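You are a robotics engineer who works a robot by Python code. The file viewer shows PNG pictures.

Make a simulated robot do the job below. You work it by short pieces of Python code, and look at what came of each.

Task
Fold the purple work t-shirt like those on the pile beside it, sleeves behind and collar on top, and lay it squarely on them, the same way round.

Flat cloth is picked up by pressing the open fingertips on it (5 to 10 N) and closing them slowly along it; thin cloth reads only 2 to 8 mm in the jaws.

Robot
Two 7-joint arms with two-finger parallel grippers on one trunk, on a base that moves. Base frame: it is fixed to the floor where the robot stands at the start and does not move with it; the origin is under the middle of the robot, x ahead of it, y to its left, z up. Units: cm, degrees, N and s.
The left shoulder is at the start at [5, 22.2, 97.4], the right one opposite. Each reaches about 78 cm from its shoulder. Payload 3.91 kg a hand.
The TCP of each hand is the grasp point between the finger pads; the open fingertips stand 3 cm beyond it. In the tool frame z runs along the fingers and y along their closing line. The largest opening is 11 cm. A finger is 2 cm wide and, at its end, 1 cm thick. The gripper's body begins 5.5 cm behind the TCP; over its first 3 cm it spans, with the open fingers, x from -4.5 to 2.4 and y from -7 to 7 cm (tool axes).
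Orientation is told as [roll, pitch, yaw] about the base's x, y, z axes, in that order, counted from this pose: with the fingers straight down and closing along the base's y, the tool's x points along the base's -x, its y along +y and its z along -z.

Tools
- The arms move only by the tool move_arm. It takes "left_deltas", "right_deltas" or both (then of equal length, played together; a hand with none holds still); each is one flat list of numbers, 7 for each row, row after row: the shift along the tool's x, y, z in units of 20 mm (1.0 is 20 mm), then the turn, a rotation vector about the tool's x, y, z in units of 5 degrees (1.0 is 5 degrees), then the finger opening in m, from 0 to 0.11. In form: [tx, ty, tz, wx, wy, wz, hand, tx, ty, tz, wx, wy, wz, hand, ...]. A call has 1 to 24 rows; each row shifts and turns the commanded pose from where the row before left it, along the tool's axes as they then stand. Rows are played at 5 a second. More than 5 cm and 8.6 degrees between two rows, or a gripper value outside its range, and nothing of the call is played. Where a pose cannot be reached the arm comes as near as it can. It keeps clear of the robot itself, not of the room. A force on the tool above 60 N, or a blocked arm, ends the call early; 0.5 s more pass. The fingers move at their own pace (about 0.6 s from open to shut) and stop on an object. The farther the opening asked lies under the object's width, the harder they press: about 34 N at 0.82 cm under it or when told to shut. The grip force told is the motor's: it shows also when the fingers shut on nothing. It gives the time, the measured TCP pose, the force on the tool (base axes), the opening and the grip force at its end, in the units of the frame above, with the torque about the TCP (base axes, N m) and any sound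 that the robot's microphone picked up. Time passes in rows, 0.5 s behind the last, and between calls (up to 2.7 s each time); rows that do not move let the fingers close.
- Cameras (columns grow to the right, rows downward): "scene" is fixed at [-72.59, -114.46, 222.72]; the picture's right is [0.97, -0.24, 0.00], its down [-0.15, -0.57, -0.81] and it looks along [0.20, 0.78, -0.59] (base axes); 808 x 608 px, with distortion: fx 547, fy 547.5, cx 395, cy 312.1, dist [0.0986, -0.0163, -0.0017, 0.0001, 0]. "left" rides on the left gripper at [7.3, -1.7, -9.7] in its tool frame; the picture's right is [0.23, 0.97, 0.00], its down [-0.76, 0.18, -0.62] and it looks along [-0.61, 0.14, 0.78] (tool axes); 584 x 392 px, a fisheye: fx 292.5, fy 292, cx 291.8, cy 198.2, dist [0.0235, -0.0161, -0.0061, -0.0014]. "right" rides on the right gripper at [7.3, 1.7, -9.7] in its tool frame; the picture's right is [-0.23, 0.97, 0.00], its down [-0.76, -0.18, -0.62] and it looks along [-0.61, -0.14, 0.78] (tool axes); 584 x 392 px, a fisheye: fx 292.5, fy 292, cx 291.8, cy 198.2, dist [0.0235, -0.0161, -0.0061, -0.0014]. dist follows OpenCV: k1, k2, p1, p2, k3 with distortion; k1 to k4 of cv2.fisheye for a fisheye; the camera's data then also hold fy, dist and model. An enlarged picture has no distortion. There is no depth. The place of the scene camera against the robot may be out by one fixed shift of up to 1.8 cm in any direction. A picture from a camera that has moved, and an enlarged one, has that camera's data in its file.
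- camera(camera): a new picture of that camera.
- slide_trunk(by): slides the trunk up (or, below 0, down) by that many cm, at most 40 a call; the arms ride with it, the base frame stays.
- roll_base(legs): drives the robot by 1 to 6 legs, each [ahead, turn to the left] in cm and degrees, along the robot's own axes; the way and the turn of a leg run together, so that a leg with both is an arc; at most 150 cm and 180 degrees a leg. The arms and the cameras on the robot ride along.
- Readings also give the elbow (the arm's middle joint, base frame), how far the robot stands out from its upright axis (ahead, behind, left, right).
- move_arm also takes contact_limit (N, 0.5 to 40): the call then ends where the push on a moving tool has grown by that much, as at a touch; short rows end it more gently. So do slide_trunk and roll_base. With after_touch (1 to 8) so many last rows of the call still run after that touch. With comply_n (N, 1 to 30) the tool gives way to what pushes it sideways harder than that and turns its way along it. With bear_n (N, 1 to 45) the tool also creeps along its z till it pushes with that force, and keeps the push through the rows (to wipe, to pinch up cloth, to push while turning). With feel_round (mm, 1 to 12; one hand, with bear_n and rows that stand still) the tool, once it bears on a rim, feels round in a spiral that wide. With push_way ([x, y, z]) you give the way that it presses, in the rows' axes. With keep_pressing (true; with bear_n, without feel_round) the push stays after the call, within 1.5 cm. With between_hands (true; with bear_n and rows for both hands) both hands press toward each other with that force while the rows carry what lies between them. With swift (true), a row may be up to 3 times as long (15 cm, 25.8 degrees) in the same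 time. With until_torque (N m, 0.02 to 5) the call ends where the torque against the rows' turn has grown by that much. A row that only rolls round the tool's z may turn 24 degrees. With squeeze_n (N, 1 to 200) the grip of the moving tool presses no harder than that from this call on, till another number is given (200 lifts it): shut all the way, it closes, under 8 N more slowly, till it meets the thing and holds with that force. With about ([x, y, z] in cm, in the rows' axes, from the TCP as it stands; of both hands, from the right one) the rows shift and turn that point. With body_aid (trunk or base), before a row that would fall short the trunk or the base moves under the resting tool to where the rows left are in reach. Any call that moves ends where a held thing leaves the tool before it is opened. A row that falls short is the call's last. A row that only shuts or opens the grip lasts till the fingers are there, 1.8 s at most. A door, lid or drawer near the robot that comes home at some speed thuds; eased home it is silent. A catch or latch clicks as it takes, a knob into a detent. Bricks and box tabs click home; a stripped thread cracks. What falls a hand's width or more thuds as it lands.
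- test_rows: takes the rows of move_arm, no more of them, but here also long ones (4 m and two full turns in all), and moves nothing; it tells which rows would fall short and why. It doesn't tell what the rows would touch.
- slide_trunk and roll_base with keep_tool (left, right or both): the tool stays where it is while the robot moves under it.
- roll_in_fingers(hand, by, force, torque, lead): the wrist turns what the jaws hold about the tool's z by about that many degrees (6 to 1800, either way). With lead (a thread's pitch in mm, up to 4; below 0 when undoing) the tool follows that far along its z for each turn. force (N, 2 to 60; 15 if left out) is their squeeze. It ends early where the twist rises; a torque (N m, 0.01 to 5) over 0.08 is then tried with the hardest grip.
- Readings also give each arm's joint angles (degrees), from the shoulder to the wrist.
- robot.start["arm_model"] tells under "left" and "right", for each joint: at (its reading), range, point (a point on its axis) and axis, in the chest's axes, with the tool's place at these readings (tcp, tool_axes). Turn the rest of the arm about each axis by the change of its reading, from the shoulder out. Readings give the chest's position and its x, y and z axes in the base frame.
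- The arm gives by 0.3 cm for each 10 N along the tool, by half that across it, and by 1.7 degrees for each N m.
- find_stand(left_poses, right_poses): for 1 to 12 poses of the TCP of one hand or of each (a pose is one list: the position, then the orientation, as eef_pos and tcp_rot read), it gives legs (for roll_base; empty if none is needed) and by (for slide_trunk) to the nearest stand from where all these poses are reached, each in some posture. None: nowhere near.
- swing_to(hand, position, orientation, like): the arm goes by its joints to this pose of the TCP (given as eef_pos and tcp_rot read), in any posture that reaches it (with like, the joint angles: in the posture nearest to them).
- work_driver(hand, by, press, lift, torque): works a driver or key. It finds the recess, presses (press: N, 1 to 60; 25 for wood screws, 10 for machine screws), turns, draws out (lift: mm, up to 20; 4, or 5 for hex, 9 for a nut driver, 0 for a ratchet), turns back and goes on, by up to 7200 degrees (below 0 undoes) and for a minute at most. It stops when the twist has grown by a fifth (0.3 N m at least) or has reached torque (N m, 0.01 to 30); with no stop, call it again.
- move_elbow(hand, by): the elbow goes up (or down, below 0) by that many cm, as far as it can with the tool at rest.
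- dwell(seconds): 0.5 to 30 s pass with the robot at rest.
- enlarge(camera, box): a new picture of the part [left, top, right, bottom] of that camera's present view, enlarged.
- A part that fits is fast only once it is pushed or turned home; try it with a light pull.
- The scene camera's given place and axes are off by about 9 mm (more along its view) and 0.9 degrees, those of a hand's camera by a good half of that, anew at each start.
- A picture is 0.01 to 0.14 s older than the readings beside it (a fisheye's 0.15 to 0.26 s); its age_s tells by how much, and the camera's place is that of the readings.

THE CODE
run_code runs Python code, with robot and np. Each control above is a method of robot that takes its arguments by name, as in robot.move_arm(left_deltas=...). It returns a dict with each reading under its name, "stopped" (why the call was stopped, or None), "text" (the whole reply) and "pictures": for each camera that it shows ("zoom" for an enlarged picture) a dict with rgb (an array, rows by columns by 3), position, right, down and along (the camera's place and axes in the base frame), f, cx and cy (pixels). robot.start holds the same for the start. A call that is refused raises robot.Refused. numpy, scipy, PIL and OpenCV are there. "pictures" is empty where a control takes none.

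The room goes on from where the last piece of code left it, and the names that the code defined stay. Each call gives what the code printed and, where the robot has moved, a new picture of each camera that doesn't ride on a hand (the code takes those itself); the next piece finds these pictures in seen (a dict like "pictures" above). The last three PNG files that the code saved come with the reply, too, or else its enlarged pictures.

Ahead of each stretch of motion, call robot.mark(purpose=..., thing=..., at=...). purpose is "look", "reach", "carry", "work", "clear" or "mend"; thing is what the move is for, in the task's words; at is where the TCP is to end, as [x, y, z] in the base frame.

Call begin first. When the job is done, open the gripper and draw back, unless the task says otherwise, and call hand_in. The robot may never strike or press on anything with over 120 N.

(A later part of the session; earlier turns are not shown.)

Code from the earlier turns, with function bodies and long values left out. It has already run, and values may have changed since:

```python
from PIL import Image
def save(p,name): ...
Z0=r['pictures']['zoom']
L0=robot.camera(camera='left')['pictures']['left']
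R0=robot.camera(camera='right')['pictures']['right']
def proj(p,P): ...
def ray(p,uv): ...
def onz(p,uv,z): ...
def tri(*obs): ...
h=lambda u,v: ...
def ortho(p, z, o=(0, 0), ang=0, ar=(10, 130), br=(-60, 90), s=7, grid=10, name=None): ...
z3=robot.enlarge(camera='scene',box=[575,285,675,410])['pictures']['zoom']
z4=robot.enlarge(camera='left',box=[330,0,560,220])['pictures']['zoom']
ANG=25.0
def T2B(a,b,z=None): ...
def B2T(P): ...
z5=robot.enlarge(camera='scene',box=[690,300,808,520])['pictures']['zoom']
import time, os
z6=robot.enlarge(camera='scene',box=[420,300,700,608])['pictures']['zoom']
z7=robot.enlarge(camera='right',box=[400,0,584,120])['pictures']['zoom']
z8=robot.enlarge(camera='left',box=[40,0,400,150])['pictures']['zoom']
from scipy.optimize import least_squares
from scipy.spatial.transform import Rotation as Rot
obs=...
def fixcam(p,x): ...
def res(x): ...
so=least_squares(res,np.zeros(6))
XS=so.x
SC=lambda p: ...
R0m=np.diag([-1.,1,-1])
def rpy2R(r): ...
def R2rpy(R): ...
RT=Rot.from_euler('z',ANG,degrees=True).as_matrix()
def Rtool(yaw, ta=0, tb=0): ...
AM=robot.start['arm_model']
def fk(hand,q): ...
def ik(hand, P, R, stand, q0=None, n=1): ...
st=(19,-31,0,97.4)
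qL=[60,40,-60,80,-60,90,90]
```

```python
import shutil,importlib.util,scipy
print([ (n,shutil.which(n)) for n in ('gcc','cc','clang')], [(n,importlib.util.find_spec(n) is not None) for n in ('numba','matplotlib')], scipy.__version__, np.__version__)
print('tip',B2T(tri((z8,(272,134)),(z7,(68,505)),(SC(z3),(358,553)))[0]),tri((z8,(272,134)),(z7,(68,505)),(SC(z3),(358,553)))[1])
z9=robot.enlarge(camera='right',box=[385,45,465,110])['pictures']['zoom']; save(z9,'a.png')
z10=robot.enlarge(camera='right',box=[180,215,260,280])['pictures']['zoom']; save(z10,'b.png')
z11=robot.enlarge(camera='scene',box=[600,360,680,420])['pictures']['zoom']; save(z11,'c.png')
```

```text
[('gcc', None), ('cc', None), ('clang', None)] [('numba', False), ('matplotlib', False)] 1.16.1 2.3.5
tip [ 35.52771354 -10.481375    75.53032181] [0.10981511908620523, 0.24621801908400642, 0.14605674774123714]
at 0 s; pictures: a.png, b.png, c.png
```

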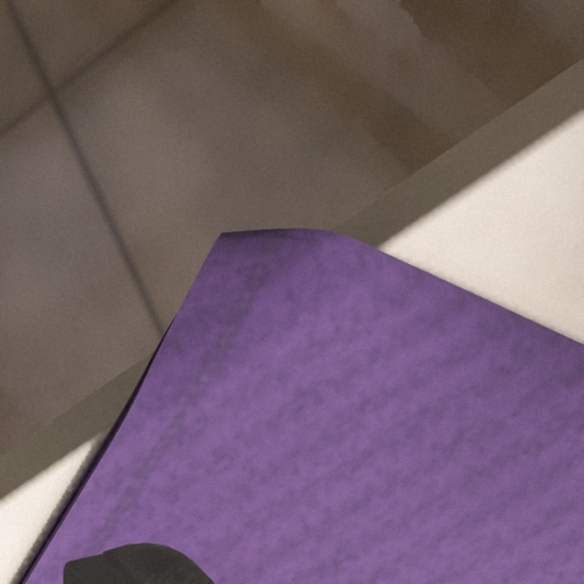

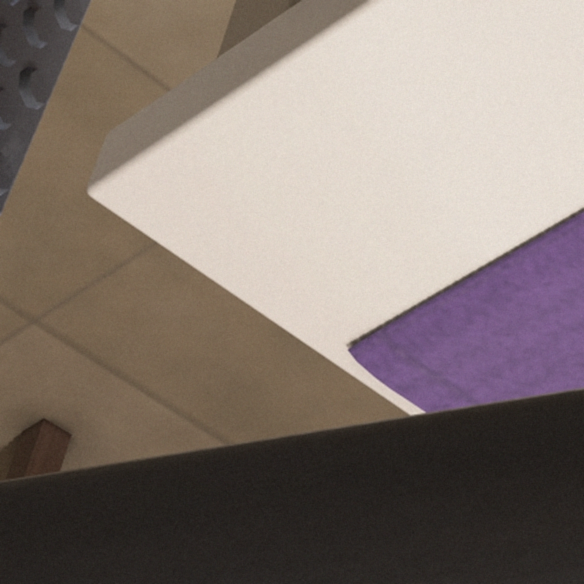

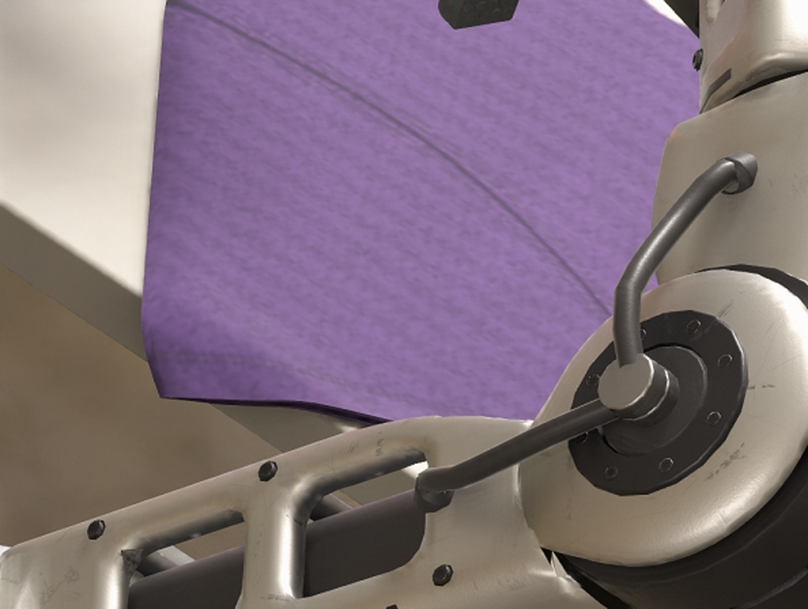

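```python
src='''
import numpy as np, cv2, copy
from scipy.spatial import cKDTree
import scipy.sparse as sp
CA=73.7
half=[(0,4.5),(8,6.0),(21.4,.8),(38.9,-10.8),(30.6,-24.3),(25.9,-22.3),(25.9,-65.1)]
POLY=np.array([(CA+u,v) for u,v in half]+[(CA-u,v) for u,v in half[::-1][:-1]],np.float32)
class Cloth:
    def __init__(s,c=2.0,mu=.5,mut=.5,h=2.59):
        us=CA+h*np.arange(-15,16); vs=-65.1+h*np.arange(0,29)
        idx={};X=[];T=[]
        def I(i,j):
            if (i,j) not in idx: idx[i,j]=len(X); X.append((us[i],vs[j],.2))
            return idx[i,j]
        for i in range(len(us)-1):
            for j in range(len(vs)-1):
                tr=[[(i,j),(i+1,j),(i+1,j+1)],[(i,j),(i+1,j+1),(i,j+1)]] if (i+j)%2 else [[(i,j),(i+1,j),(i,j+1)],[(i+1,j),(i+1,j+1),(i,j+1)]]
                for t in tr:
                    cx=np.mean([us[a] for a,b in t]); cy=np.mean([vs[b] for a,b in t])
                    if cv2.pointPolygonTest(POLY,(float(cx),float(cy)),True)>0.1: T.append([I(*p) for p in t])
        s.X0=np.array(X); s.x=s.X0.copy(); s.v=np.zeros_like(s.x); s.T=np.array(T); n=len(X); s.n=n; s.mu=mu; s.mut=mut
        E={}
        for t in T:
            for k in range(3): E.setdefault(tuple(sorted((t[k],t[(k+1)%3]))),[]).append(t[(k+2)%3])
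        cols=[];used=[]
        for e in E:
            for cidx,u in enumerate(used):
                if e[0] not in u and e[1] not in u: cols[cidx].append(e); u.update(e); break
            else: cols.append([e]); used.append(set(e))
        s.cols=[]
        for cl in cols:
            cl=np.array(cl); L=np.linalg.norm(s.X0[cl[:,0]]-s.X0[cl[:,1]],axis=1); s.cols.append((cl[:,0],cl[:,1],L,np.where(L>h*1.1,.25,1.)))
        rows=[];cc=[];vv=[];r=0
        cot=lambda a,b:a@b/np.linalg.norm(np.cross(a,b))
        for e,o in E.items():
            if len(o)<2: continue
            x0,x1,x2,x3=s.X0[[e[0],e[1],o[0],o[1]]]
            c01=cot(x1-x0,x2-x0);c02=cot(x1-x0,x3-x0);c03=cot(x0-x1,x2-x1);c04=cot(x0-x1,x3-x1)
            K=np.array([c03+c04,c01+c02,-c01-c03,-c02-c04])/h
            rows+=[r]*4;cc+=[e[0],e[1],o[0],o[1]];vv+=list(K);r+=1
        K=sp.csr_matrix((vv,(rows,cc)),shape=(r,n)); s.Q=(K.T@K).tocsr()*(981*c**3/h**2)
        s.pins=[]; s.th=.45; s.cen0=s.X0[s.T].mean(1); s.old={}
        s.keys=np.zeros(0,int); s.sg=np.zeros(0)
    def cand(s):
        x=s.x;T=s.T; cen=x[T].mean(1)
        m=cKDTree(x).sparse_distance_matrix(cKDTree(cen),2.6,output_type='ndarray'); i=m['i'];t=m['j']
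        k=np.linalg.norm(s.X0[i]-s.cen0[t],axis=1)>3.3; i=i[k];t=t[k]
        a,b,c=x[T[t,0]],x[T[t,1]],x[T[t,2]]; e1=b-a;e2=c-a;p=x[i]-a
        n=np.cross(e1,e2); A=(n*n).sum(1)+1e-9
        w2=(np.cross(e1,p)*n).sum(1)/A; w1=(np.cross(p,e2)*n).sum(1)/A; n/=np.sqrt(A)[:,None]
        W=np.stack([1-w1-w2,w1,w2],1); d=(p*n).sum(1)
        k=(W.min(1)>-.12)&(abs(d)<1.3); i=i[k];t=t[k];W=np.clip(W[k],0,1);W/=W.sum(1)[:,None];n=n[k];d=d[k]
        sg=np.where(d>=0,1.,-1.); key=i*10000+t
        if len(s.keys) and len(key):
            j=np.clip(np.searchsorted(s.keys,key),0,len(s.keys)-1); hit=(s.keys[j]==key)&(abs(d)<.4); sg[hit]=s.sg[j[hit]]
        o=np.argsort(key); s.keys=key[o]; s.sg=sg[o]
        M=len(i); s.N=n*sg[:,None]
        s.J=sp.csr_matrix((np.c_[np.ones(M),-W].ravel(),np.c_[i,T[t]].ravel(),np.arange(M+1)*4),shape=(M,s.n)); s.JT=s.J.T.tocsr(); s.Ja=abs(s.J); s.JaT=s.Ja.T.tocsr()
    def ground(s,x):
        g=np.where((x[:,0]>37.5)&(x[:,0]<108)&(x[:,1]>-66.2)&(x[:,1]<40.5),0,-76.)
        g=np.where((g==0)&(x[:,0]>47.3)&(x[:,0]<82)&(x[:,1]>10.5),3.,g); return g
    def pinch(s,pts,r=2.2,off=None):
        s.pins=[]; s.hp=np.array(pts,float)
        for p in s.hp:
            k=np.where(np.linalg.norm(s.x[:,:2]-p[:2],axis=1)<r)[0]; s.pins.append((k,s.x[k]-p))
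        s.hy=0.
    def move(s,pts,dur,yaw=None):
        dt=1/600; N=int(dur/dt); p0=s.hp.copy() if s.pins else None; y0=getattr(s,'hy',0); y1=y0 if yaw is None else yaw
        for it in range(N):
            if it%5==0: s.cand()
            xp=s.x; s.v+=dt*(-(s.Q@xp)-2.5*s.v); s.v[:,2]-=981*dt; x=xp+dt*s.v
            f=(it+1)/N; tg=[]
            if s.pins:
                s.hp=p0+(np.array(pts,float)-p0)*f; s.hy=y0+(y1-y0)*f; c,sn=np.cos(np.radians(s.hy)),np.sin(np.radians(s.hy)); R=np.array([[c,-sn,0],[sn,c,0],[0,0,1]])
                tg=[(k,p+o@R.T) for (k,o),p in zip(s.pins,s.hp)]
            for k,p in tg: x[k]=p
            for i,j,L,kk in s.cols:
                d=x[j]-x[i]; l=np.sqrt(np.einsum('ij,ij->i',d,d))+1e-9; e=(l-L)/l*.5*kk; e=np.where(e<0,e*.3,e); d*=e[:,None]; x[i]+=d; x[j]-=d
            if len(s.N):
                rel=s.J@x; pen=np.clip(s.th-np.einsum('ij,ij->i',rel,s.N),0,.02); act=(pen>0)*1.
                dv=s.J@(x-xp); dv-=s.N*np.einsum('ij,ij->i',dv,s.N)[:,None]; l=np.linalg.norm(dv,axis=1)+1e-12
                cor=s.N*pen[:,None]-dv*np.minimum(1,s.mu*pen/l)[:,None]
                x+=(s.JT@(cor*.6))/np.maximum(1,.6*(s.JaT@act))[:,None]
            g=s.ground(x)+.2; pen=g-x[:,2]; k=(pen>0)&(xp[:,2]>g-.3); side=(pen>0)&~k
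            x[side,:2]=xp[side,:2]
            dv=(x-xp)[k,:2]; l=np.linalg.norm(dv,axis=1)+1e-12; x[k,:2]-=dv*np.minimum(1,s.mut*pen[k]/l)[:,None]; x[k,2]=g[k]
            for k,p in tg: x[k]=p
            s.v=(x-xp)/dt; s.x=x
    def release(s,d=.6): s.pins=[]; s.move(None,d)
    def draw(s,az=0,el=90,cen=(70,-15,0),sc=3.6,size=(330,420)):
        az,el=np.radians(az),np.radians(el); fw=np.array([np.cos(az)*np.cos(el),np.sin(az)*np.cos(el),-np.sin(el)]); rt=np.array([np.sin(az),-np.cos(az),0]); dn=np.cross(fw,rt)
        P=lambda x:np.stack([(x-cen)@rt*sc+size[1]/2,(x-cen)@dn*sc+size[0]/2],-1)
        im=np.full(size+(3,),255,np.uint8)
        for q in ([(37.5,-66.2,0),(108,-66.2,0),(108,40.5,0),(37.5,40.5,0)],[(47.5,10.7,3),(82,10.7,3),(82,39.3,3),(47.5,39.3,3)]): cv2.polylines(im,[P(np.array(q,float)).astype(np.int32)],True,(0,0,0))
        tx=s.x[s.T]; n=np.cross(tx[:,1]-tx[:,0],tx[:,2]-tx[:,0]); n/=np.linalg.norm(n,axis=1)[:,None]+1e-9; pp=(P(tx)*8).astype(np.int32)
        for t in np.argsort(-(tx.mean(1)@fw)):
            u=abs(s.cen0[t,0]-CA); col=np.array((230,140,40) if (u>25.9 or (u>22 and s.cen0[t,1]>-21)) else (60,170,90) if u>14 else (150,80,220) if s.cen0[t,1]>-31 else (80,130,240),float)
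            f=n[t]@fw; col=col*(.5+.5*abs(f))
            if f>0: col=col*.5+120
            cv2.fillConvexPoly(im,pp[t],tuple(map(int,col)),cv2.LINE_AA,3)
        return im
'''
open('myc.py','w').write(src)
exec(src,globals())
t0=time.time()
c=Cloth(); print(c.n,len(c.cols))
LR=lambda a,z,bl=.8,br=-63.2:[(a,bl,z),(a,br,z)]
c.pinch(LR(60.7,.2),r=1.7); ims=[]
c.move(LR(62,28),1.6); c.move(LR(62,28),.4); ims+=[c.draw(-70,20),c.draw()]
c.move(LR(43,1),2.0); c.release(); ims+=[c.draw(),c.draw(0,-90)]
cU1=copy.deepcopy(c)
print(time.time()-t0)
def sheet(ims,n=2,name='a.png'):
    ims=list(ims)
    while len(ims)%n: ims.append(np.zeros_like(ims[0]))
    Image.fromarray(np.vstack([np.hstack(ims[i:i+n]) for i in range(0,len(ims),n)])).save(name)
sheet(ims)
```

```text
632 8
6.0843000411987305
at 0 s; pictures: a.png
```

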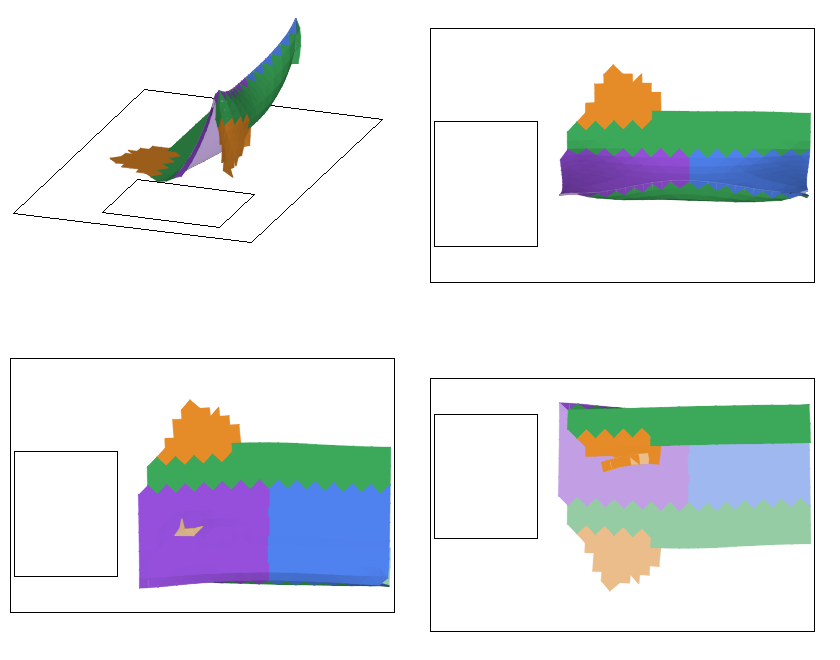

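```python
def at(c,a,b): return c.x[np.argmin(np.linalg.norm(c.X0[:,:2]-(a,b),axis=1))].copy()
def planU(cc=2.0,mu=.5):
    c=Cloth(c=cc,mu=mu); ims=[]
    c.pinch(LR(60.7,.2),r=1.7); k=dict(bl=1.5,br=-64)
    c.move(LR(68,31,**k),1.6); c.move(LR(68,31,**k),.4)
    c.move(LR(43,1,**k),2.2); c.release(); ims+=[c.draw(0,-90)]
    p=[at(c,86.7,.8),at(c,86.7,-63.2)]; c.pinch(p,r=1.7); a0=p[0][0]
    c.move(LR(a0-22,26,**k),1.6); c.move(LR(a0-22,26,**k),.4); c.move(LR(a0+1,1.5,**k),2); c.release(); ims+=[c.draw(0,-90)]
    s0=copy.deepcopy(c)
    p=[at(c,63.3,-31),at(c,84,-31)]; c.pinch(p,r=2.0); w=np.linalg.norm(p[0]-p[1])/2+.3; m=(p[0]+p[1])/2
    def mv(a,b,z,y,d): 
        e=np.array([np.cos(np.radians(y)),np.sin(np.radians(y)),0]); c.move([np.array([a,b,z])-w*e,np.array([a,b,z])+w*e],d,y)
    mv(m[0],m[1],41,0,2); mv(65,0,41,-45,1); mv(82,25,41,-90,1); mv(82,25,41,-90,.6); ims+=[c.draw(0,0,cen=(70,25,20),sc=6),c.draw(90,0,cen=(82,25,20),sc=6)]
    mv(80,25,37,-90,.3); mv(48,25,5,-90,2.2); c.release(); ims+=[c.draw(cen=(65,25,0),sc=6),c.draw(0,-90,cen=(65,25,0),sc=6)]
    return ims,s0
t0=time.time(); ims,sU=planU(); sheet(ims,3); print(time.time()-t0)
ims,_=planU(3.0); sheet(ims,3,'b.png')
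```

```text
24.087443351745605
at 0 s; pictures: a.png, b.png
```

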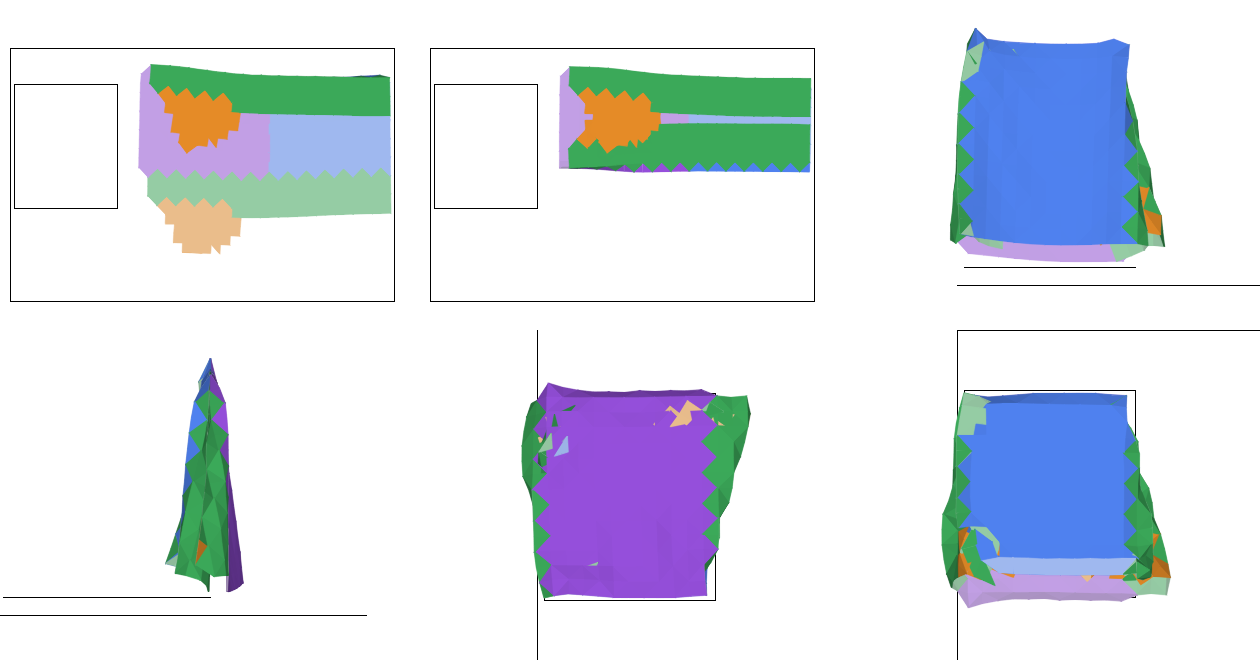

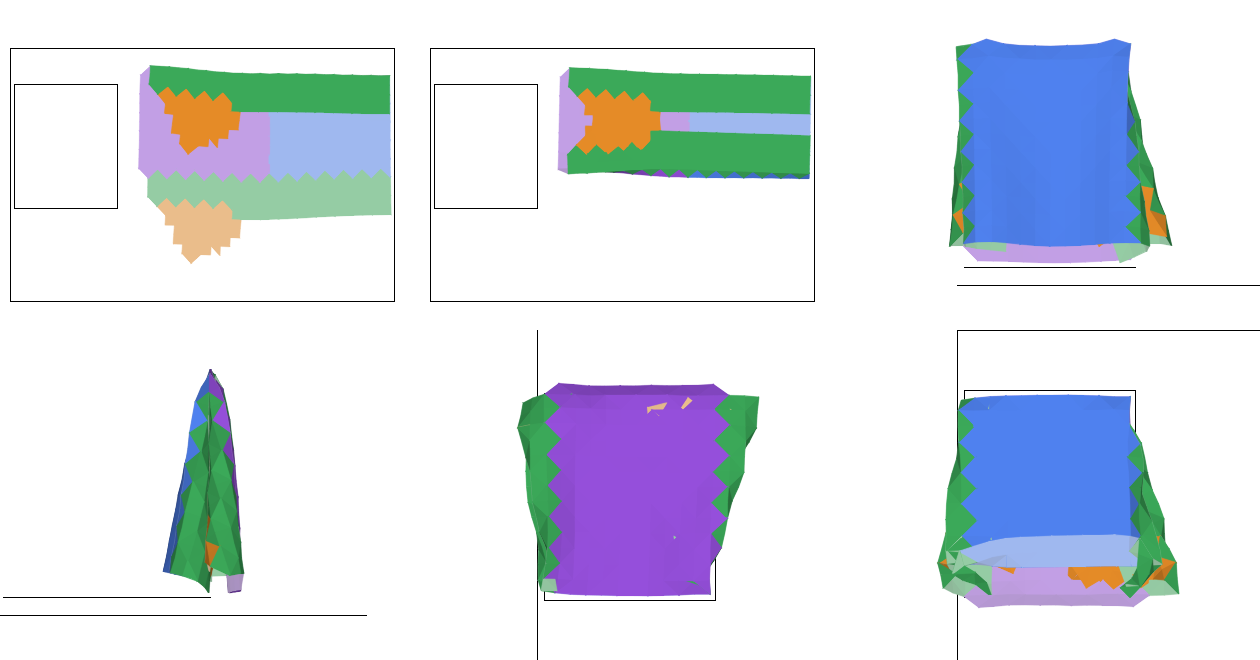

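```python
def U3(s0,u,r=2.0):
    c=copy.deepcopy(s0); ims=[]
    p=[at(c,CA-u,-30),at(c,CA+u,-30)]; c.pinch(p,r=r); w=np.linalg.norm(p[0]-p[1])/2+.3; m=(p[0]+p[1])/2
    def mv(a,b,z,y,d): 
        e=np.array([np.cos(np.radians(y)),np.sin(np.radians(y)),0]); c.move([np.array([a,b,z])-w*e,np.array([a,b,z])+w*e],d,y)
    mv(m[0],m[1],41,0,2); mv(65,0,41,-45,1); mv(86,25,41,-90,1); mv(86,25,41,-90,.6); ims+=[c.draw(0,0,cen=(70,25,20),sc=6)]
    mv(82,25,38,-90,.3); mv(48,25,5,-90,2.2); c.release(); ims+=[c.draw(cen=(65,25,0),sc=6),c.draw(0,-90,cen=(65,25,0),sc=6)]
    return ims
sheet(U3(sU,7.8)+U3(sU,5.2),3,'a.png')
def planF(cc=2.0,mu=.5):
    c=Cloth(c=cc,mu=mu); ims=[]
    c.pinch(LR(60.7,.2),r=1.7); k=dict(bl=1.5,br=-64)
    c.move(LR(60,35,**k),1.4); c.move(LR(45,56,**k),1.4); c.move(LR(34,56,**k),1);c.move(LR(34,47,**k),.8)
    c.move(LR(84,1.5,**k),3); c.release(); ims+=[c.draw()]
    p=[at(c,CA+29,-9),at(c,CA+24,-63.2)]; print(p); c.pinch(p,r=1.7); fl=(at(c,CA+14,-9)[0],at(c,CA+14,-63)[0])
    for th in (45,90,135,172):
        t=np.radians(th); c.move([(f-(f-q[0])*np.cos(t),q[1],(f-q[0])*np.sin(t)*.85+.5) for f,q in zip(fl,p)],.6)
    c.release(); ims+=[c.draw()]
    s0=copy.deepcopy(c)
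    p=[at(c,CA+10.4,-63),at(c,CA-10.4,-63)]; c.pinch(p,r=2.)
    for th in (30,60,90,120,150,175):
        t=np.radians(th); c.move([(q[0],-31-32*np.cos(t),26*np.sin(t)+1) for q in p],.5)
    c.release(); ims+=[c.draw()]
    p=[at(c,CA+10.4,-63),at(c,CA-10.4,-63)]; c.pinch(p,r=2.5); w=np.linalg.norm(p[0]-p[1])/2+.3; m=(p[0]+p[1])/2
    def mv(a,b,z,y,d): 
        e=np.array([np.cos(np.radians(y)),np.sin(np.radians(y)),0]); c.move([np.array([a,b,z])-w*e,np.array([a,b,z])+w*e],d,y)
    mv(m[0],m[1]-15,38,0,2); mv(55,5,39,45,1); mv(46,25,39,90,1); mv(46,25,39,90,.6); ims+=[c.draw(0,0,cen=(70,25,20),sc=6)]
    mv(48,25,35,90,.3); mv(80,25,6,90,2.2); c.release(); ims+=[c.draw(cen=(65,25,0),sc=6),c.draw(0,-90,cen=(65,25,0),sc=6)]
    return ims,s0
ims,sF=planF(); sheet(ims,3,'b.png')
```

```text
[array([41.02145427, -7.53734459,  0.2       ]), array([ 46.9325546 , -62.26668054,   0.2       ])]
at 0 s; pictures: a.png, b.png
```

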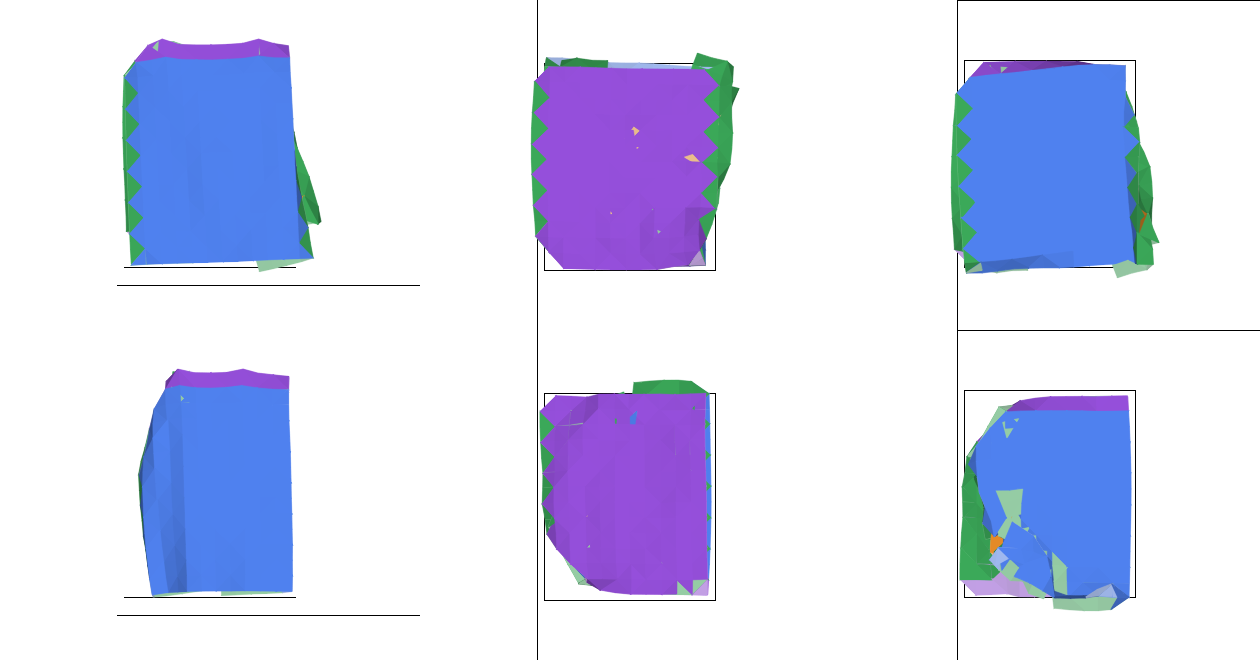

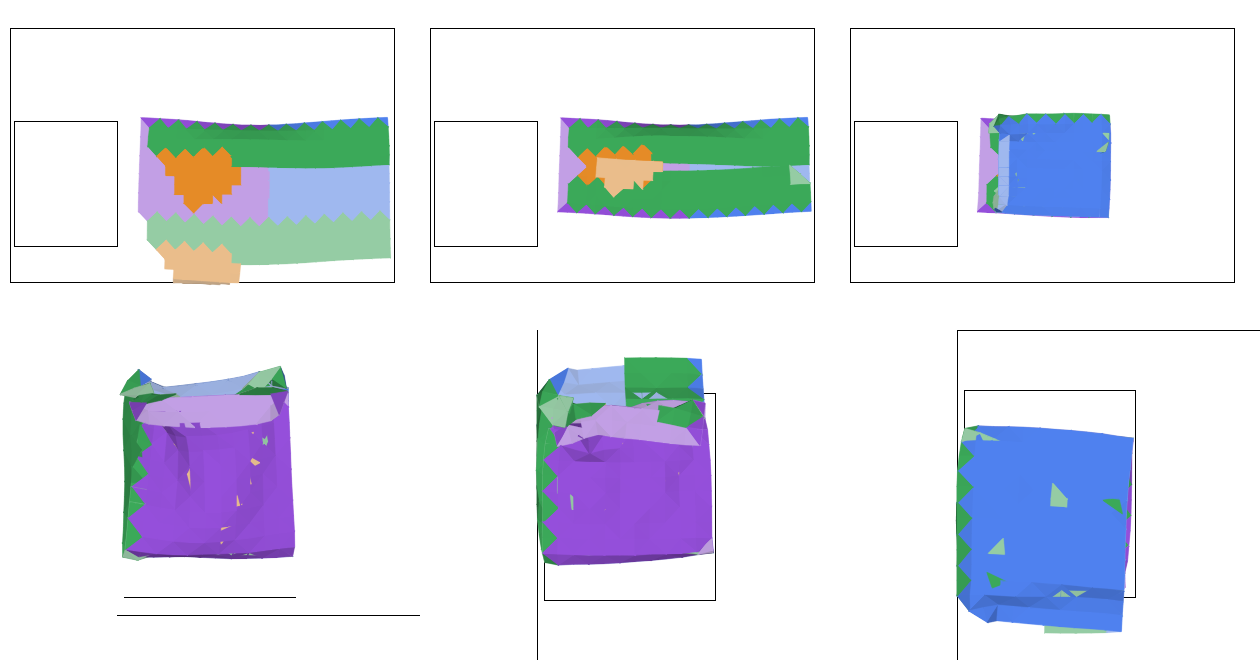

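```python
def show(r):
    print('stopped:',r['stopped'],'t',r['t'])
    for hnd in ('left','right'):
        R=rpy2R(r[hnd+'_tcp_rot']); P=np.array(r[hnd+'_eef_pos'])
        print(hnd,'tip T',B2T(P+3*R[:,2]).round(2),'rpy',r[hnd+'_tcp_rot'],'F',B2T(r[hnd+'_ft_force']).round(1),'open',r[hnd+'_opening'],'grip',r[hnd+'_grip_force'],'q',r[hnd+'_joint angles'],'elbow',B2T(r[hnd+'_elbow']).round(0))
    x=r['robot x, y, heading']; print('base T',B2T([x[0],x[1],0])[:2].round(1),round(x[2]-ANG,1),'chest',B2T(r['chest position']).round(1),'out',r['stands out'])
robot.mark(purpose='reach',thing='purple work t-shirt',at=list(T2B(59.7,0.8,79.5)))
r=robot.roll_base(legs=[[0,-37.3],[35.2,0],[0,62.3]]); print(r['text']); 
if r['stopped'] is None:
    r=robot.slide_trunk(by=10)
show(r); cur=r
```

```text
t: 6.8
left_eef_pos: [61.98, 22.89, 107.82]
left_tcp_rot: [0.1, -0.1, 24.8]
left_ft_force: [-1.9, 0.5, 0.3]
left_moment: [-0.02, -0.19, -0.19]
left_opening: 11.0
left_grip_force: 0.0
left_joint angles: [140.5, 26.6, -128.0, 57.4, -48.0, 105.7, -158.6]
left_elbow: [34.7, 19.8, 117.7]
right_eef_pos: [62.06, -20.37, 110.06]
right_tcp_rot: [0.1, 0.0, 24.8]
right_ft_force: [0.4, -2.7, 2.5]
right_moment: [0.31, 0.06, 0.01]
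right_opening: 11.0
right_grip_force: 0.1
right_joint angles: [155.8, 33.3, -110.9, 96.5, -35.2, 103.5, -120.4]
right_elbow: [58.2, -47.8, 120.7]
trunk travel left (down, up): [-21.6, 26.7]
robot x, y, heading: [28.22, -20.92, 24.5]
stands out: [54.0, 29.0, 41.0, 44.0]
chest position: [27.94, -21.04, 97.4]
chest axes: [[0.9074, 0.4202, 0.0], [-0.4202, 0.9074, 0.0001], [0.0001, -0.0001, 1.0]]
stopped: None t 8.6
left tip T [ 65.86  -5.42 114.73] rpy [0.1, -0.1, 24.9] F [-1.6 -0.8  0.3] open 11.0 grip 0.1 q [140.4, 26.8, -127.8, 57.5, -48.2, 105.7, -158.4] elbow [ 40.   3. 128.]
right tip T [ 47.67 -44.7  117.02] rpy [0.1, 0.1, 24.8] F [ 0.1 -0.7  1.7] open 11.0 grip 0.0 q [155.7, 33.3, -110.8, 96.5, -35.2, 103.5, -120.3] elbow [ 33. -68. 131.]
base T [ 16.7 -30.9] -0.4 chest [ 16.4 -30.9 107.4] out [54.0, 29.0, 41.0, 44.0]
at 9 s; pictures: scene
```

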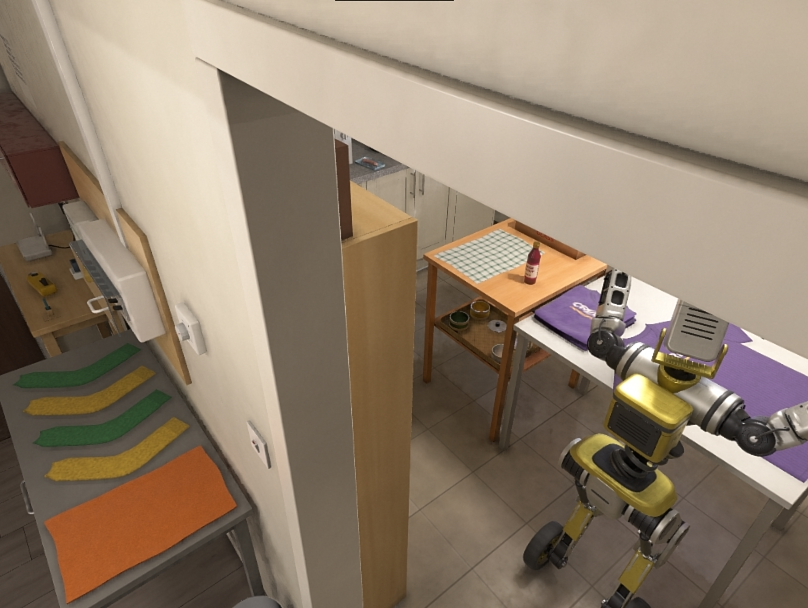

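```python
def tip(r,hnd):
    R=rpy2R(r[hnd+'_tcp_rot']); return B2T(np.array(r[hnd+'_eef_pos'])+3*R[:,2])
def mkrows(r,hnd,path):
    # path: list of (tip a,b,z, yaw,ta,tb, opening m)
    R=rpy2R(r[hnd+'_tcp_rot']); P=np.array(r[hnd+'_eef_pos'],float); out=[]
    for a,b,z,yw,ta,tb,op in path:
        R2=Rtool(yw,ta,tb); P2=T2B(a,b,z)-3*R2[:,2]
        out+=list(R.T@(P2-P)/2)+list(np.degrees(Rot.from_matrix(R.T@R2).as_rotvec())/5)+[float(np.clip(op,0,.11))]
        R,P=R2,P2
    return [float(v) for v in out]
def lin(p0,p1,n,ease=False):
    p0=np.array(p0,float);p1=np.array(p1,float); f=np.arange(1,n+1)/n
    if ease: f=.5*f+.5*(1-np.cos(np.pi*f))/2
    return [p0+(p1-p0)*k for k in f]
def tcp(p): return [float(v) for v in T2B(*p[:3])-3*Rtool(*p[3:6])[:,2]]
def pics(scale=2):
    global PL,PR
    PL=robot.camera(camera='left')['pictures']['left']; PR=robot.camera(camera='right')['pictures']['right']
    for n,p in (('l',PL),('r',PR)): Image.fromarray(p['rgb']).resize((int(584*scale),int(392*scale)),Image.LANCZOS).save(n+'.png')
pics()
L1,R1=PL,PR
ortho(PL,76.7,ang=ANG,ar=(25,120),br=(-75,50),s=9,grid=5,name='l.png'); ortho(PR,76.7,ang=ANG,ar=(25,120),br=(-75,50),s=9,grid=5,name='r.png')
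pL=lin(list(tip(cur,'left'))+[0,0,0,.11],[59.7,0.8,83,270,0,0,.05],22,True)
pR=lin(list(tip(cur,'right'))+[0,0,0,.11],[59.7,-63.2,83,-270,0,0,.05],22,True)
print(robot.test_rows(left_deltas=mkrows(cur,'left',pL),right_deltas=mkrows(cur,'right',pR))['text'])
```

```text
every row is in reach
at 9 s; pictures: scene, l.png, r.png
```

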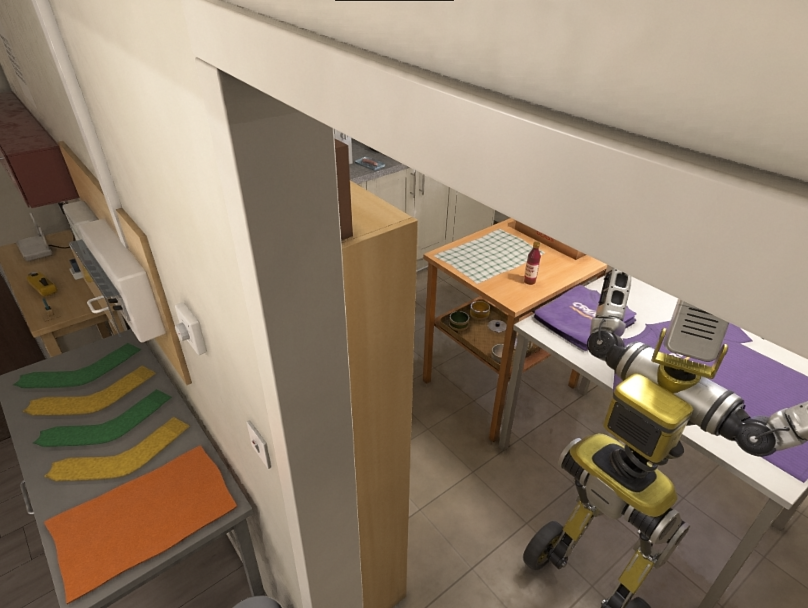

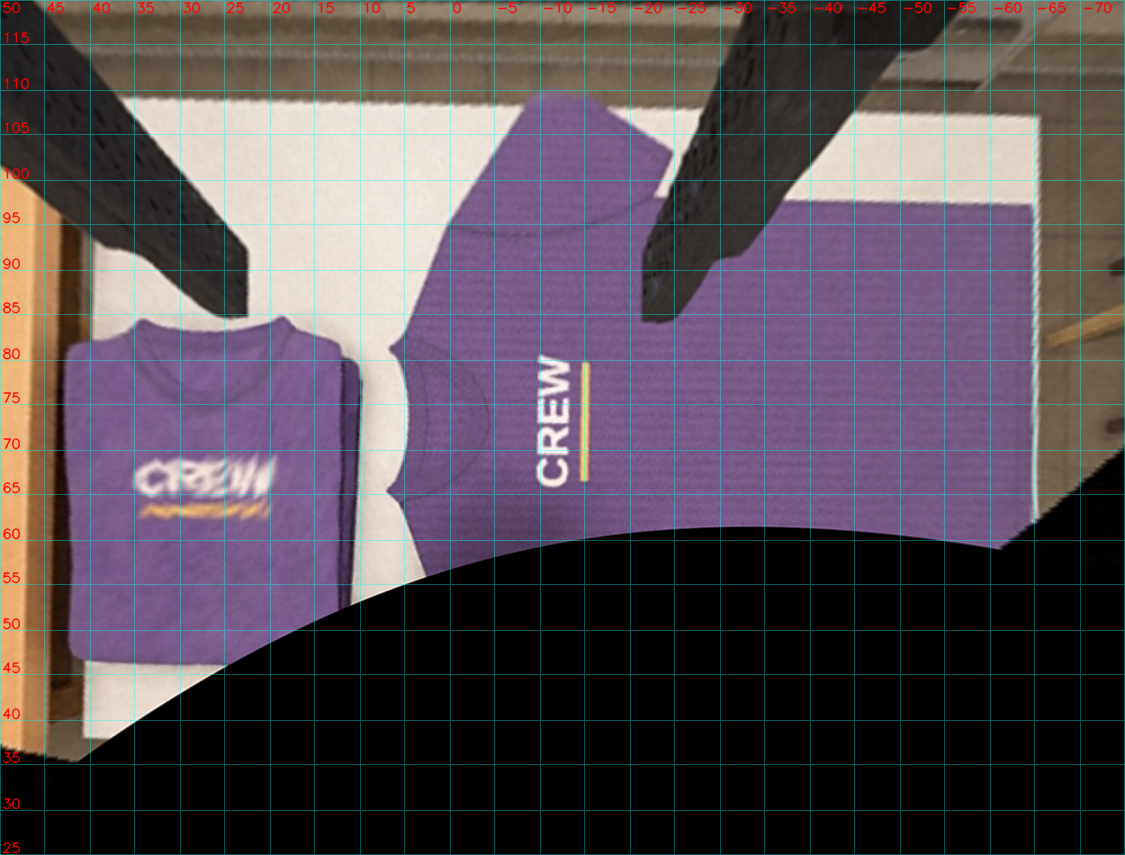

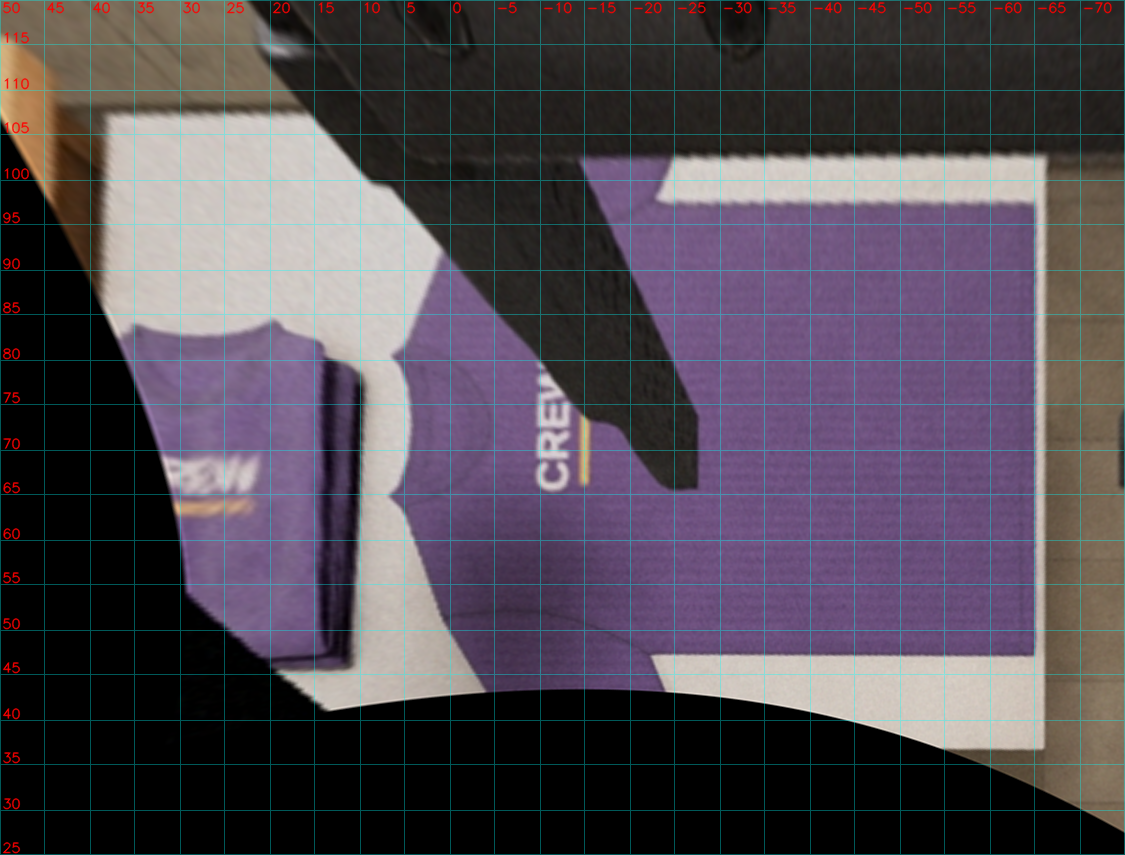

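```python
def go(pL=None,pR=None,**kw):
    global cur
    a={}
    if pL is not None: a['left_deltas']=mkrows(cur,'left',pL)
    if pR is not None: a['right_deltas']=mkrows(cur,'right',pR)
    r=robot.move_arm(**a,**kw); cur=r; show(r); return r
def test(pL=None,pR=None):
    a={}
    if pL is not None: a['left_deltas']=mkrows(cur,'left',pL)
    if pR is not None: a['right_deltas']=mkrows(cur,'right',pR)
    t=robot.test_rows(**a)['text']; print(t); return t.startswith('every row is in reach')
pL=lin(list(tip(cur,'left'))+[0,0,0,.11],[59.3,0.8,81,270,0,0,.05],22,True)
pR=lin(list(tip(cur,'right'))+[0,0,0,.11],[59.1,-63.1,81,-270,0,0,.05],22,True)
robot.mark(purpose='reach',thing='purple work t-shirt',at=tcp(pL[-1]))
r=go(pL,pR,swift=True); print(r['pictures'].keys())
pics()
```

```text
stopped: None t 13.5
left tip T [59.26  0.79 81.07] rpy [-0.1, 0.0, -65.0] F [-1.  -0.4  0.7] open 5.0 grip 0.0 q [109.8, 61.2, -123.7, 104.0, -84.4, 72.3, 129.2] elbow [ 37.  17. 112.]
right tip T [ 59.13 -63.13  81.08] rpy [-0.1, 0.3, 115.0] F [ 0.5 -2.   0. ] open 5.0 grip 0.0 q [108.1, 62.3, -121.4, 103.9, -85.6, 73.4, 128.7] elbow [ 36. -79. 111.]
base T [ 16.7 -30.9] -0.4 chest [ 16.4 -30.9 107.4] out [48.0, 29.0, 55.0, 55.0]
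dict_keys([])
at 13 s; pictures: scene, l.png, r.png
```

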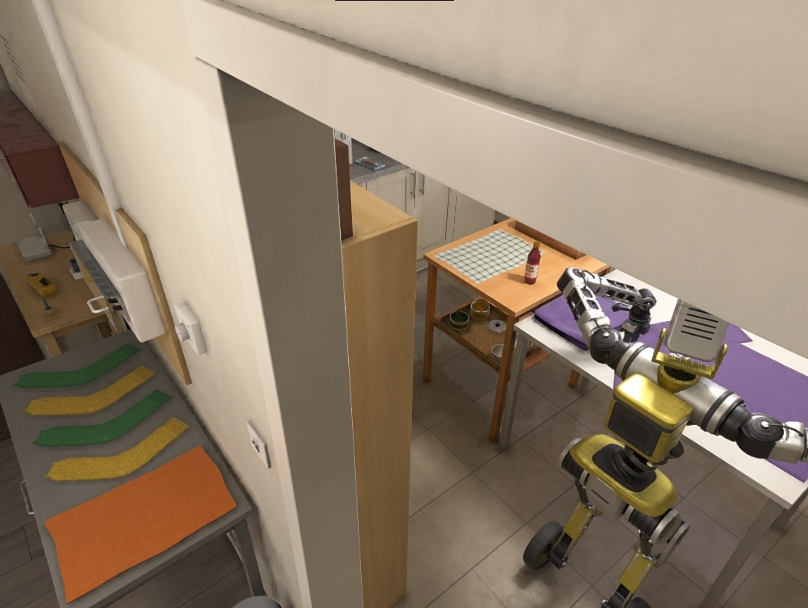

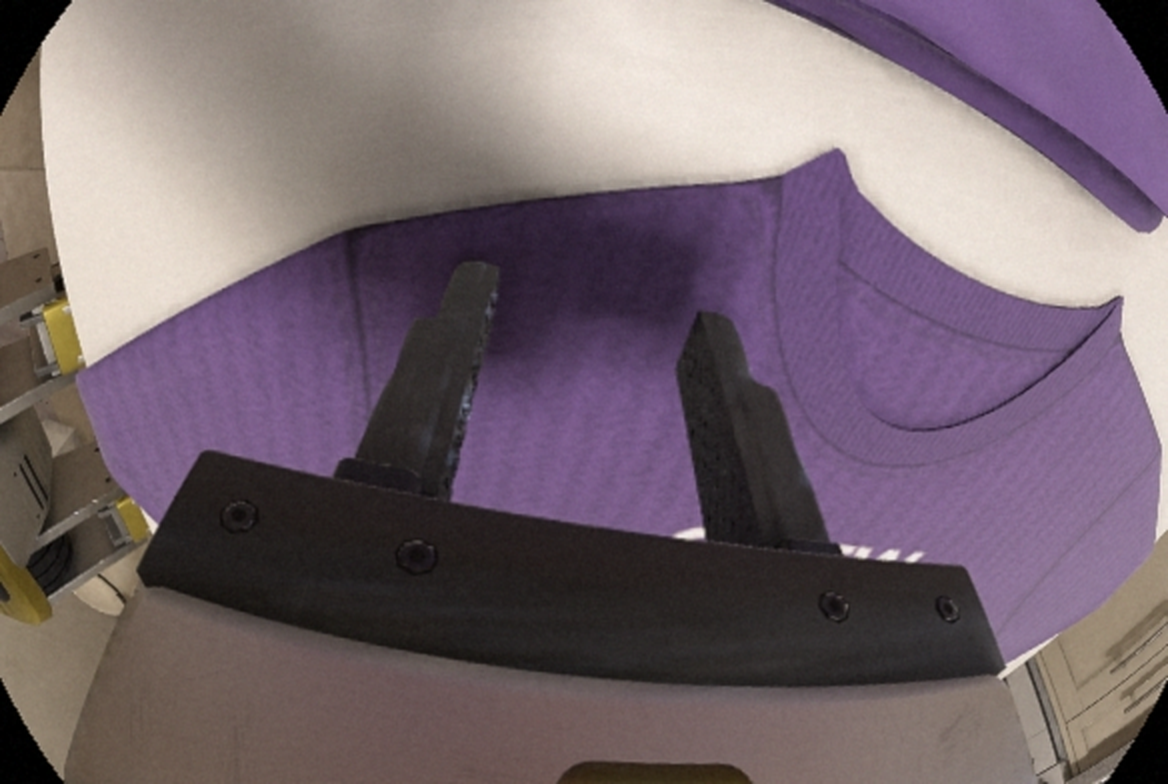

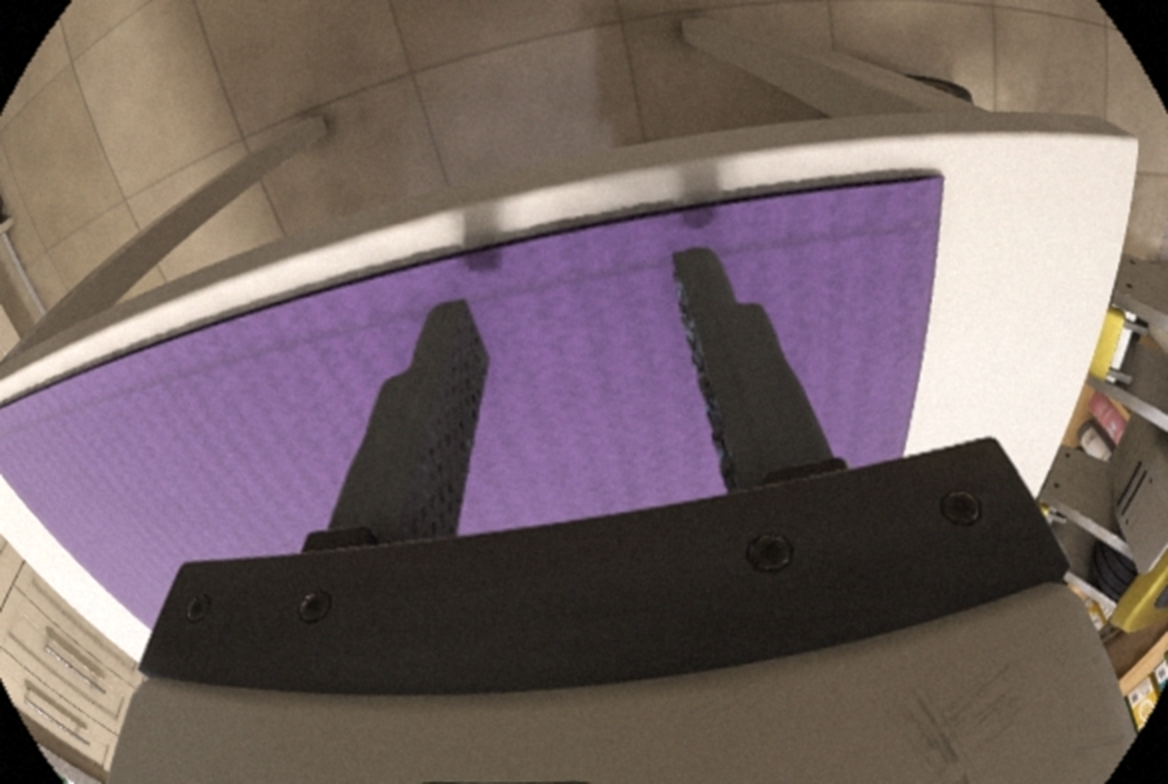

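```python
L2,R2=PL,PR
for n,o in dict(collarN=((L2,h(839,149)),(L0,h(670,231))),collarF=((L2,h(1122,297)),(L0,h(690,393))),sh=((L2,h(348,231)),(L0,h(553,69))),hem=((R2,h(943,177)),(R0,h(454,516))),tc=((R2,h(1137,139)),(R0,h(379,467)))).items():
    X,e=tri(*o); print(n,B2T(X).round(1),np.round(e,2),B2T(onz(*o[0],76.7)).round(1))
ortho(PL,76.7,ang=ANG,ar=(35,100),br=(-25,20),s=14,grid=5,name='l.png'); ortho(PR,76.7,ang=ANG,ar=(35,100),br=(-75,-35),s=14,grid=5,name='r.png');
```

```text
collarN [64.5  6.4 80. ] [0.05 0.05] [66.1  6.  76.7]
collarF [80.2  6.3 78.6] [0.15 0.15] [82.9  5.9 76.7]
sh [52.4  0.9 78.9] [0.12 0.12] [51.7 -0.2 76.7]
hem [ 47.5 -64.   77.7] [0.06 0.06] [ 46.9 -63.6  76.7]
tc [ 37.2 -65.2  77.3] [0.13 0.13] [ 36.7 -64.9  76.7]
at 13 s; pictures: l.png, r.png
```

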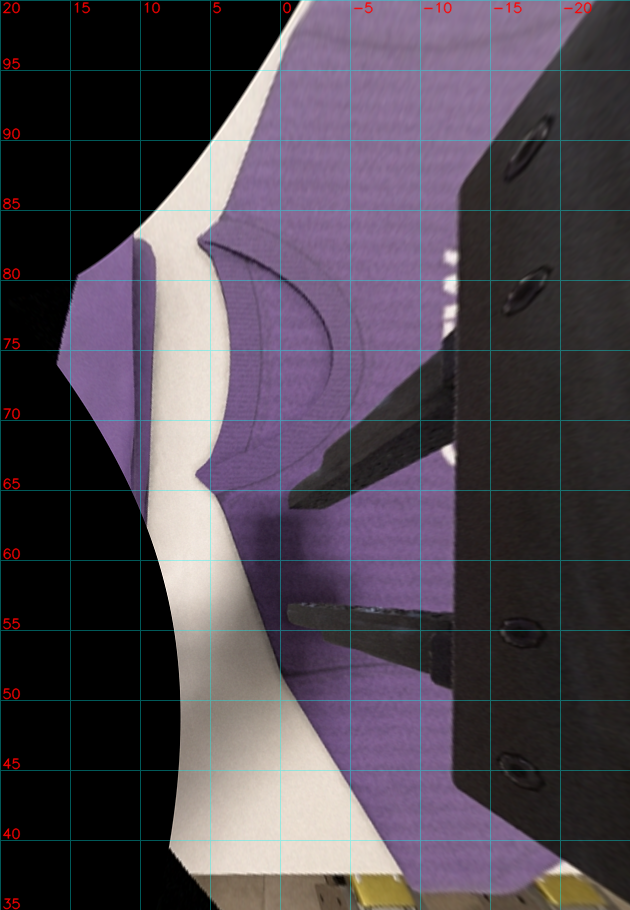

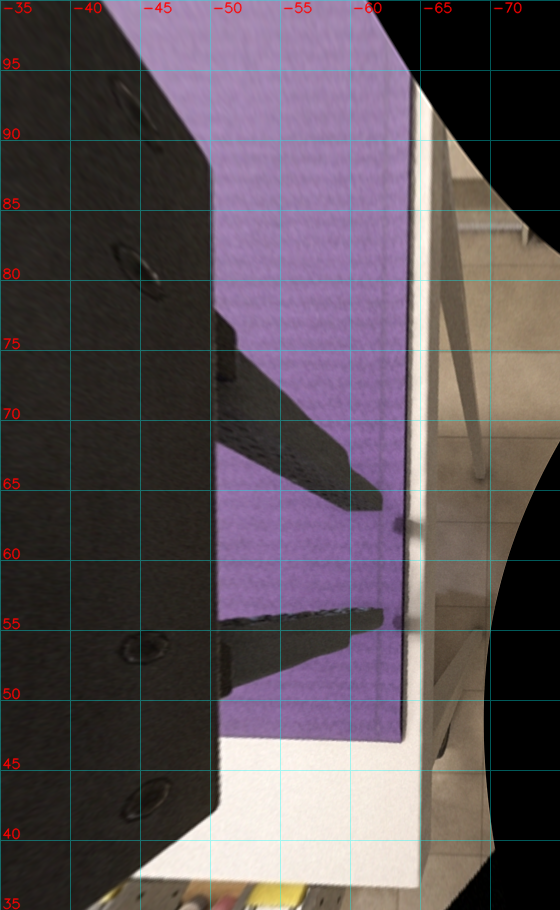

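```python
def o2p(p,u,v,z=76.7,a1=120,b1=50,s=9): return tuple(proj(p,T2B(a1-(v+.5)/s,b1-(u+.5)/s,z)))
OB=[]
def add(p,hnd,grp,d): 
    for k,uv in d.items(): OB.append((p,hnd,grp,k,np.array(uv,float)))
add(L0,0,0,dict(cN=h(670,231),cF=h(690,393),sN=h(553,69),aN=h(238,107),vN=h(198,64),b1=h(402,298),b2=h(451,418)))
add(z8,0,0,dict(cN=(495,409),cF=(504,493),sN=(433,311),aN=(240,317),vN=(194,271)))
add(R0,1,0,dict(cN=h(1074,299),cF=h(1082,391),sN=h(1013,228),aN=h(791,318),vN=h(749,291),hN=h(454,516),tN=h(379,467)))
add(z10,1,0,dict(hN=(348,348),tN=(88,191)))
add(L1,0,1,{k:o2p(L1,*v) for k,v in dict(cN=(387,491),cF=(389,348),b1=(584,481),b2=(586,363),aF=(653,197),hF=(1032,205),tF=(1040,117)).items()})
add(R1,1,1,{k:o2p(R1,*v) for k,v in dict(cN=(388,496),cF=(391,356),aN=(652,655),hN=(1034,656),tN=(1044,749),aF=(656,201),hF=(1035,202),sN=(441,619)).items()})
add(L2,0,1,dict(cN=h(839,149),cF=h(1122,297),sN=h(348,231)))
add(R2,1,1,dict(hN=h(943,177),tN=h(1137,139)))
names=sorted({o[3] for o in OB})
def mount(p,x):
    C=np.stack([p['right'],p['down'],p['along']],1); C2=C@Rot.from_rotvec(x[:3]).as_matrix(); q=dict(p)
    q['right'],q['down'],q['along']=C2.T; q['position']=p['position']+C@x[3:6]; return q
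def rs(x):
    out=[]
    for p,hd,g,k,uv in OB:
        i=names.index(k); P=np.r_[x[16+2*i:18+2*i],x[12]-(.3 if k[0]=='t' else 0)]
        if g==0: P=Rot.from_euler('z',x[15]).apply(P)+[x[13],x[14],0]
        out+=list((proj(mount(p,x[6*hd:6*hd+6]),P)-uv)/(0.7*max(1,p['f']/400)))
    return np.r_[out,x[0:3]/.006,x[3:6]/.3,x[6:9]/.006,x[9:12]/.3,x[13:15]/.7,x[15]/.006]
x0=np.r_[np.zeros(12),77,0,0,0,np.concatenate([onz(*[(o[0],o[4]) for o in OB if o[3]==k][0],77)[:2] for k in names])]
so=least_squares(rs,x0); XM=so.x
print('rms',np.sqrt((so.fun**2).mean()),'z',XM[12],'L',np.degrees(XM[:3]).round(2),XM[3:6].round(2),'R',np.degrees(XM[6:9]).round(2),XM[9:12].round(2),XM[13:16])
for i,k in enumerate(names): print(k,B2T(np.r_[XM[16+2*i:18+2*i],0])[:2].round(2))
CL=lambda p:mount(p,XM[:6]); CR=lambda p:mount(p,XM[6:12])
```

```text
rms 0.664470316455166 z 78.08552995010784 L [-0.06 -0.15 -0.29] [-0.16  0.03 -0.16] R [-0.29  0.25  0.46] [0.34 0.12 0.27] [ 0.03998748  0.28054573 -0.00099019]
aF [ 97.35 -22.72]
aN [ 47.77 -22.24]
b1 [ 66.38 -15.17]
b2 [ 79.16 -15.41]
cF [80.63  6.08]
cN [65.22  6.2 ]
hF [ 96.71 -64.08]
hN [ 47.48 -63.71]
sN [51.93  0.38]
tF [106.62 -65.27]
tN [ 37.52 -64.75]
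vN [ 43.01 -24.22]
at 13 s; pictures: none, as the robot has not moved
```

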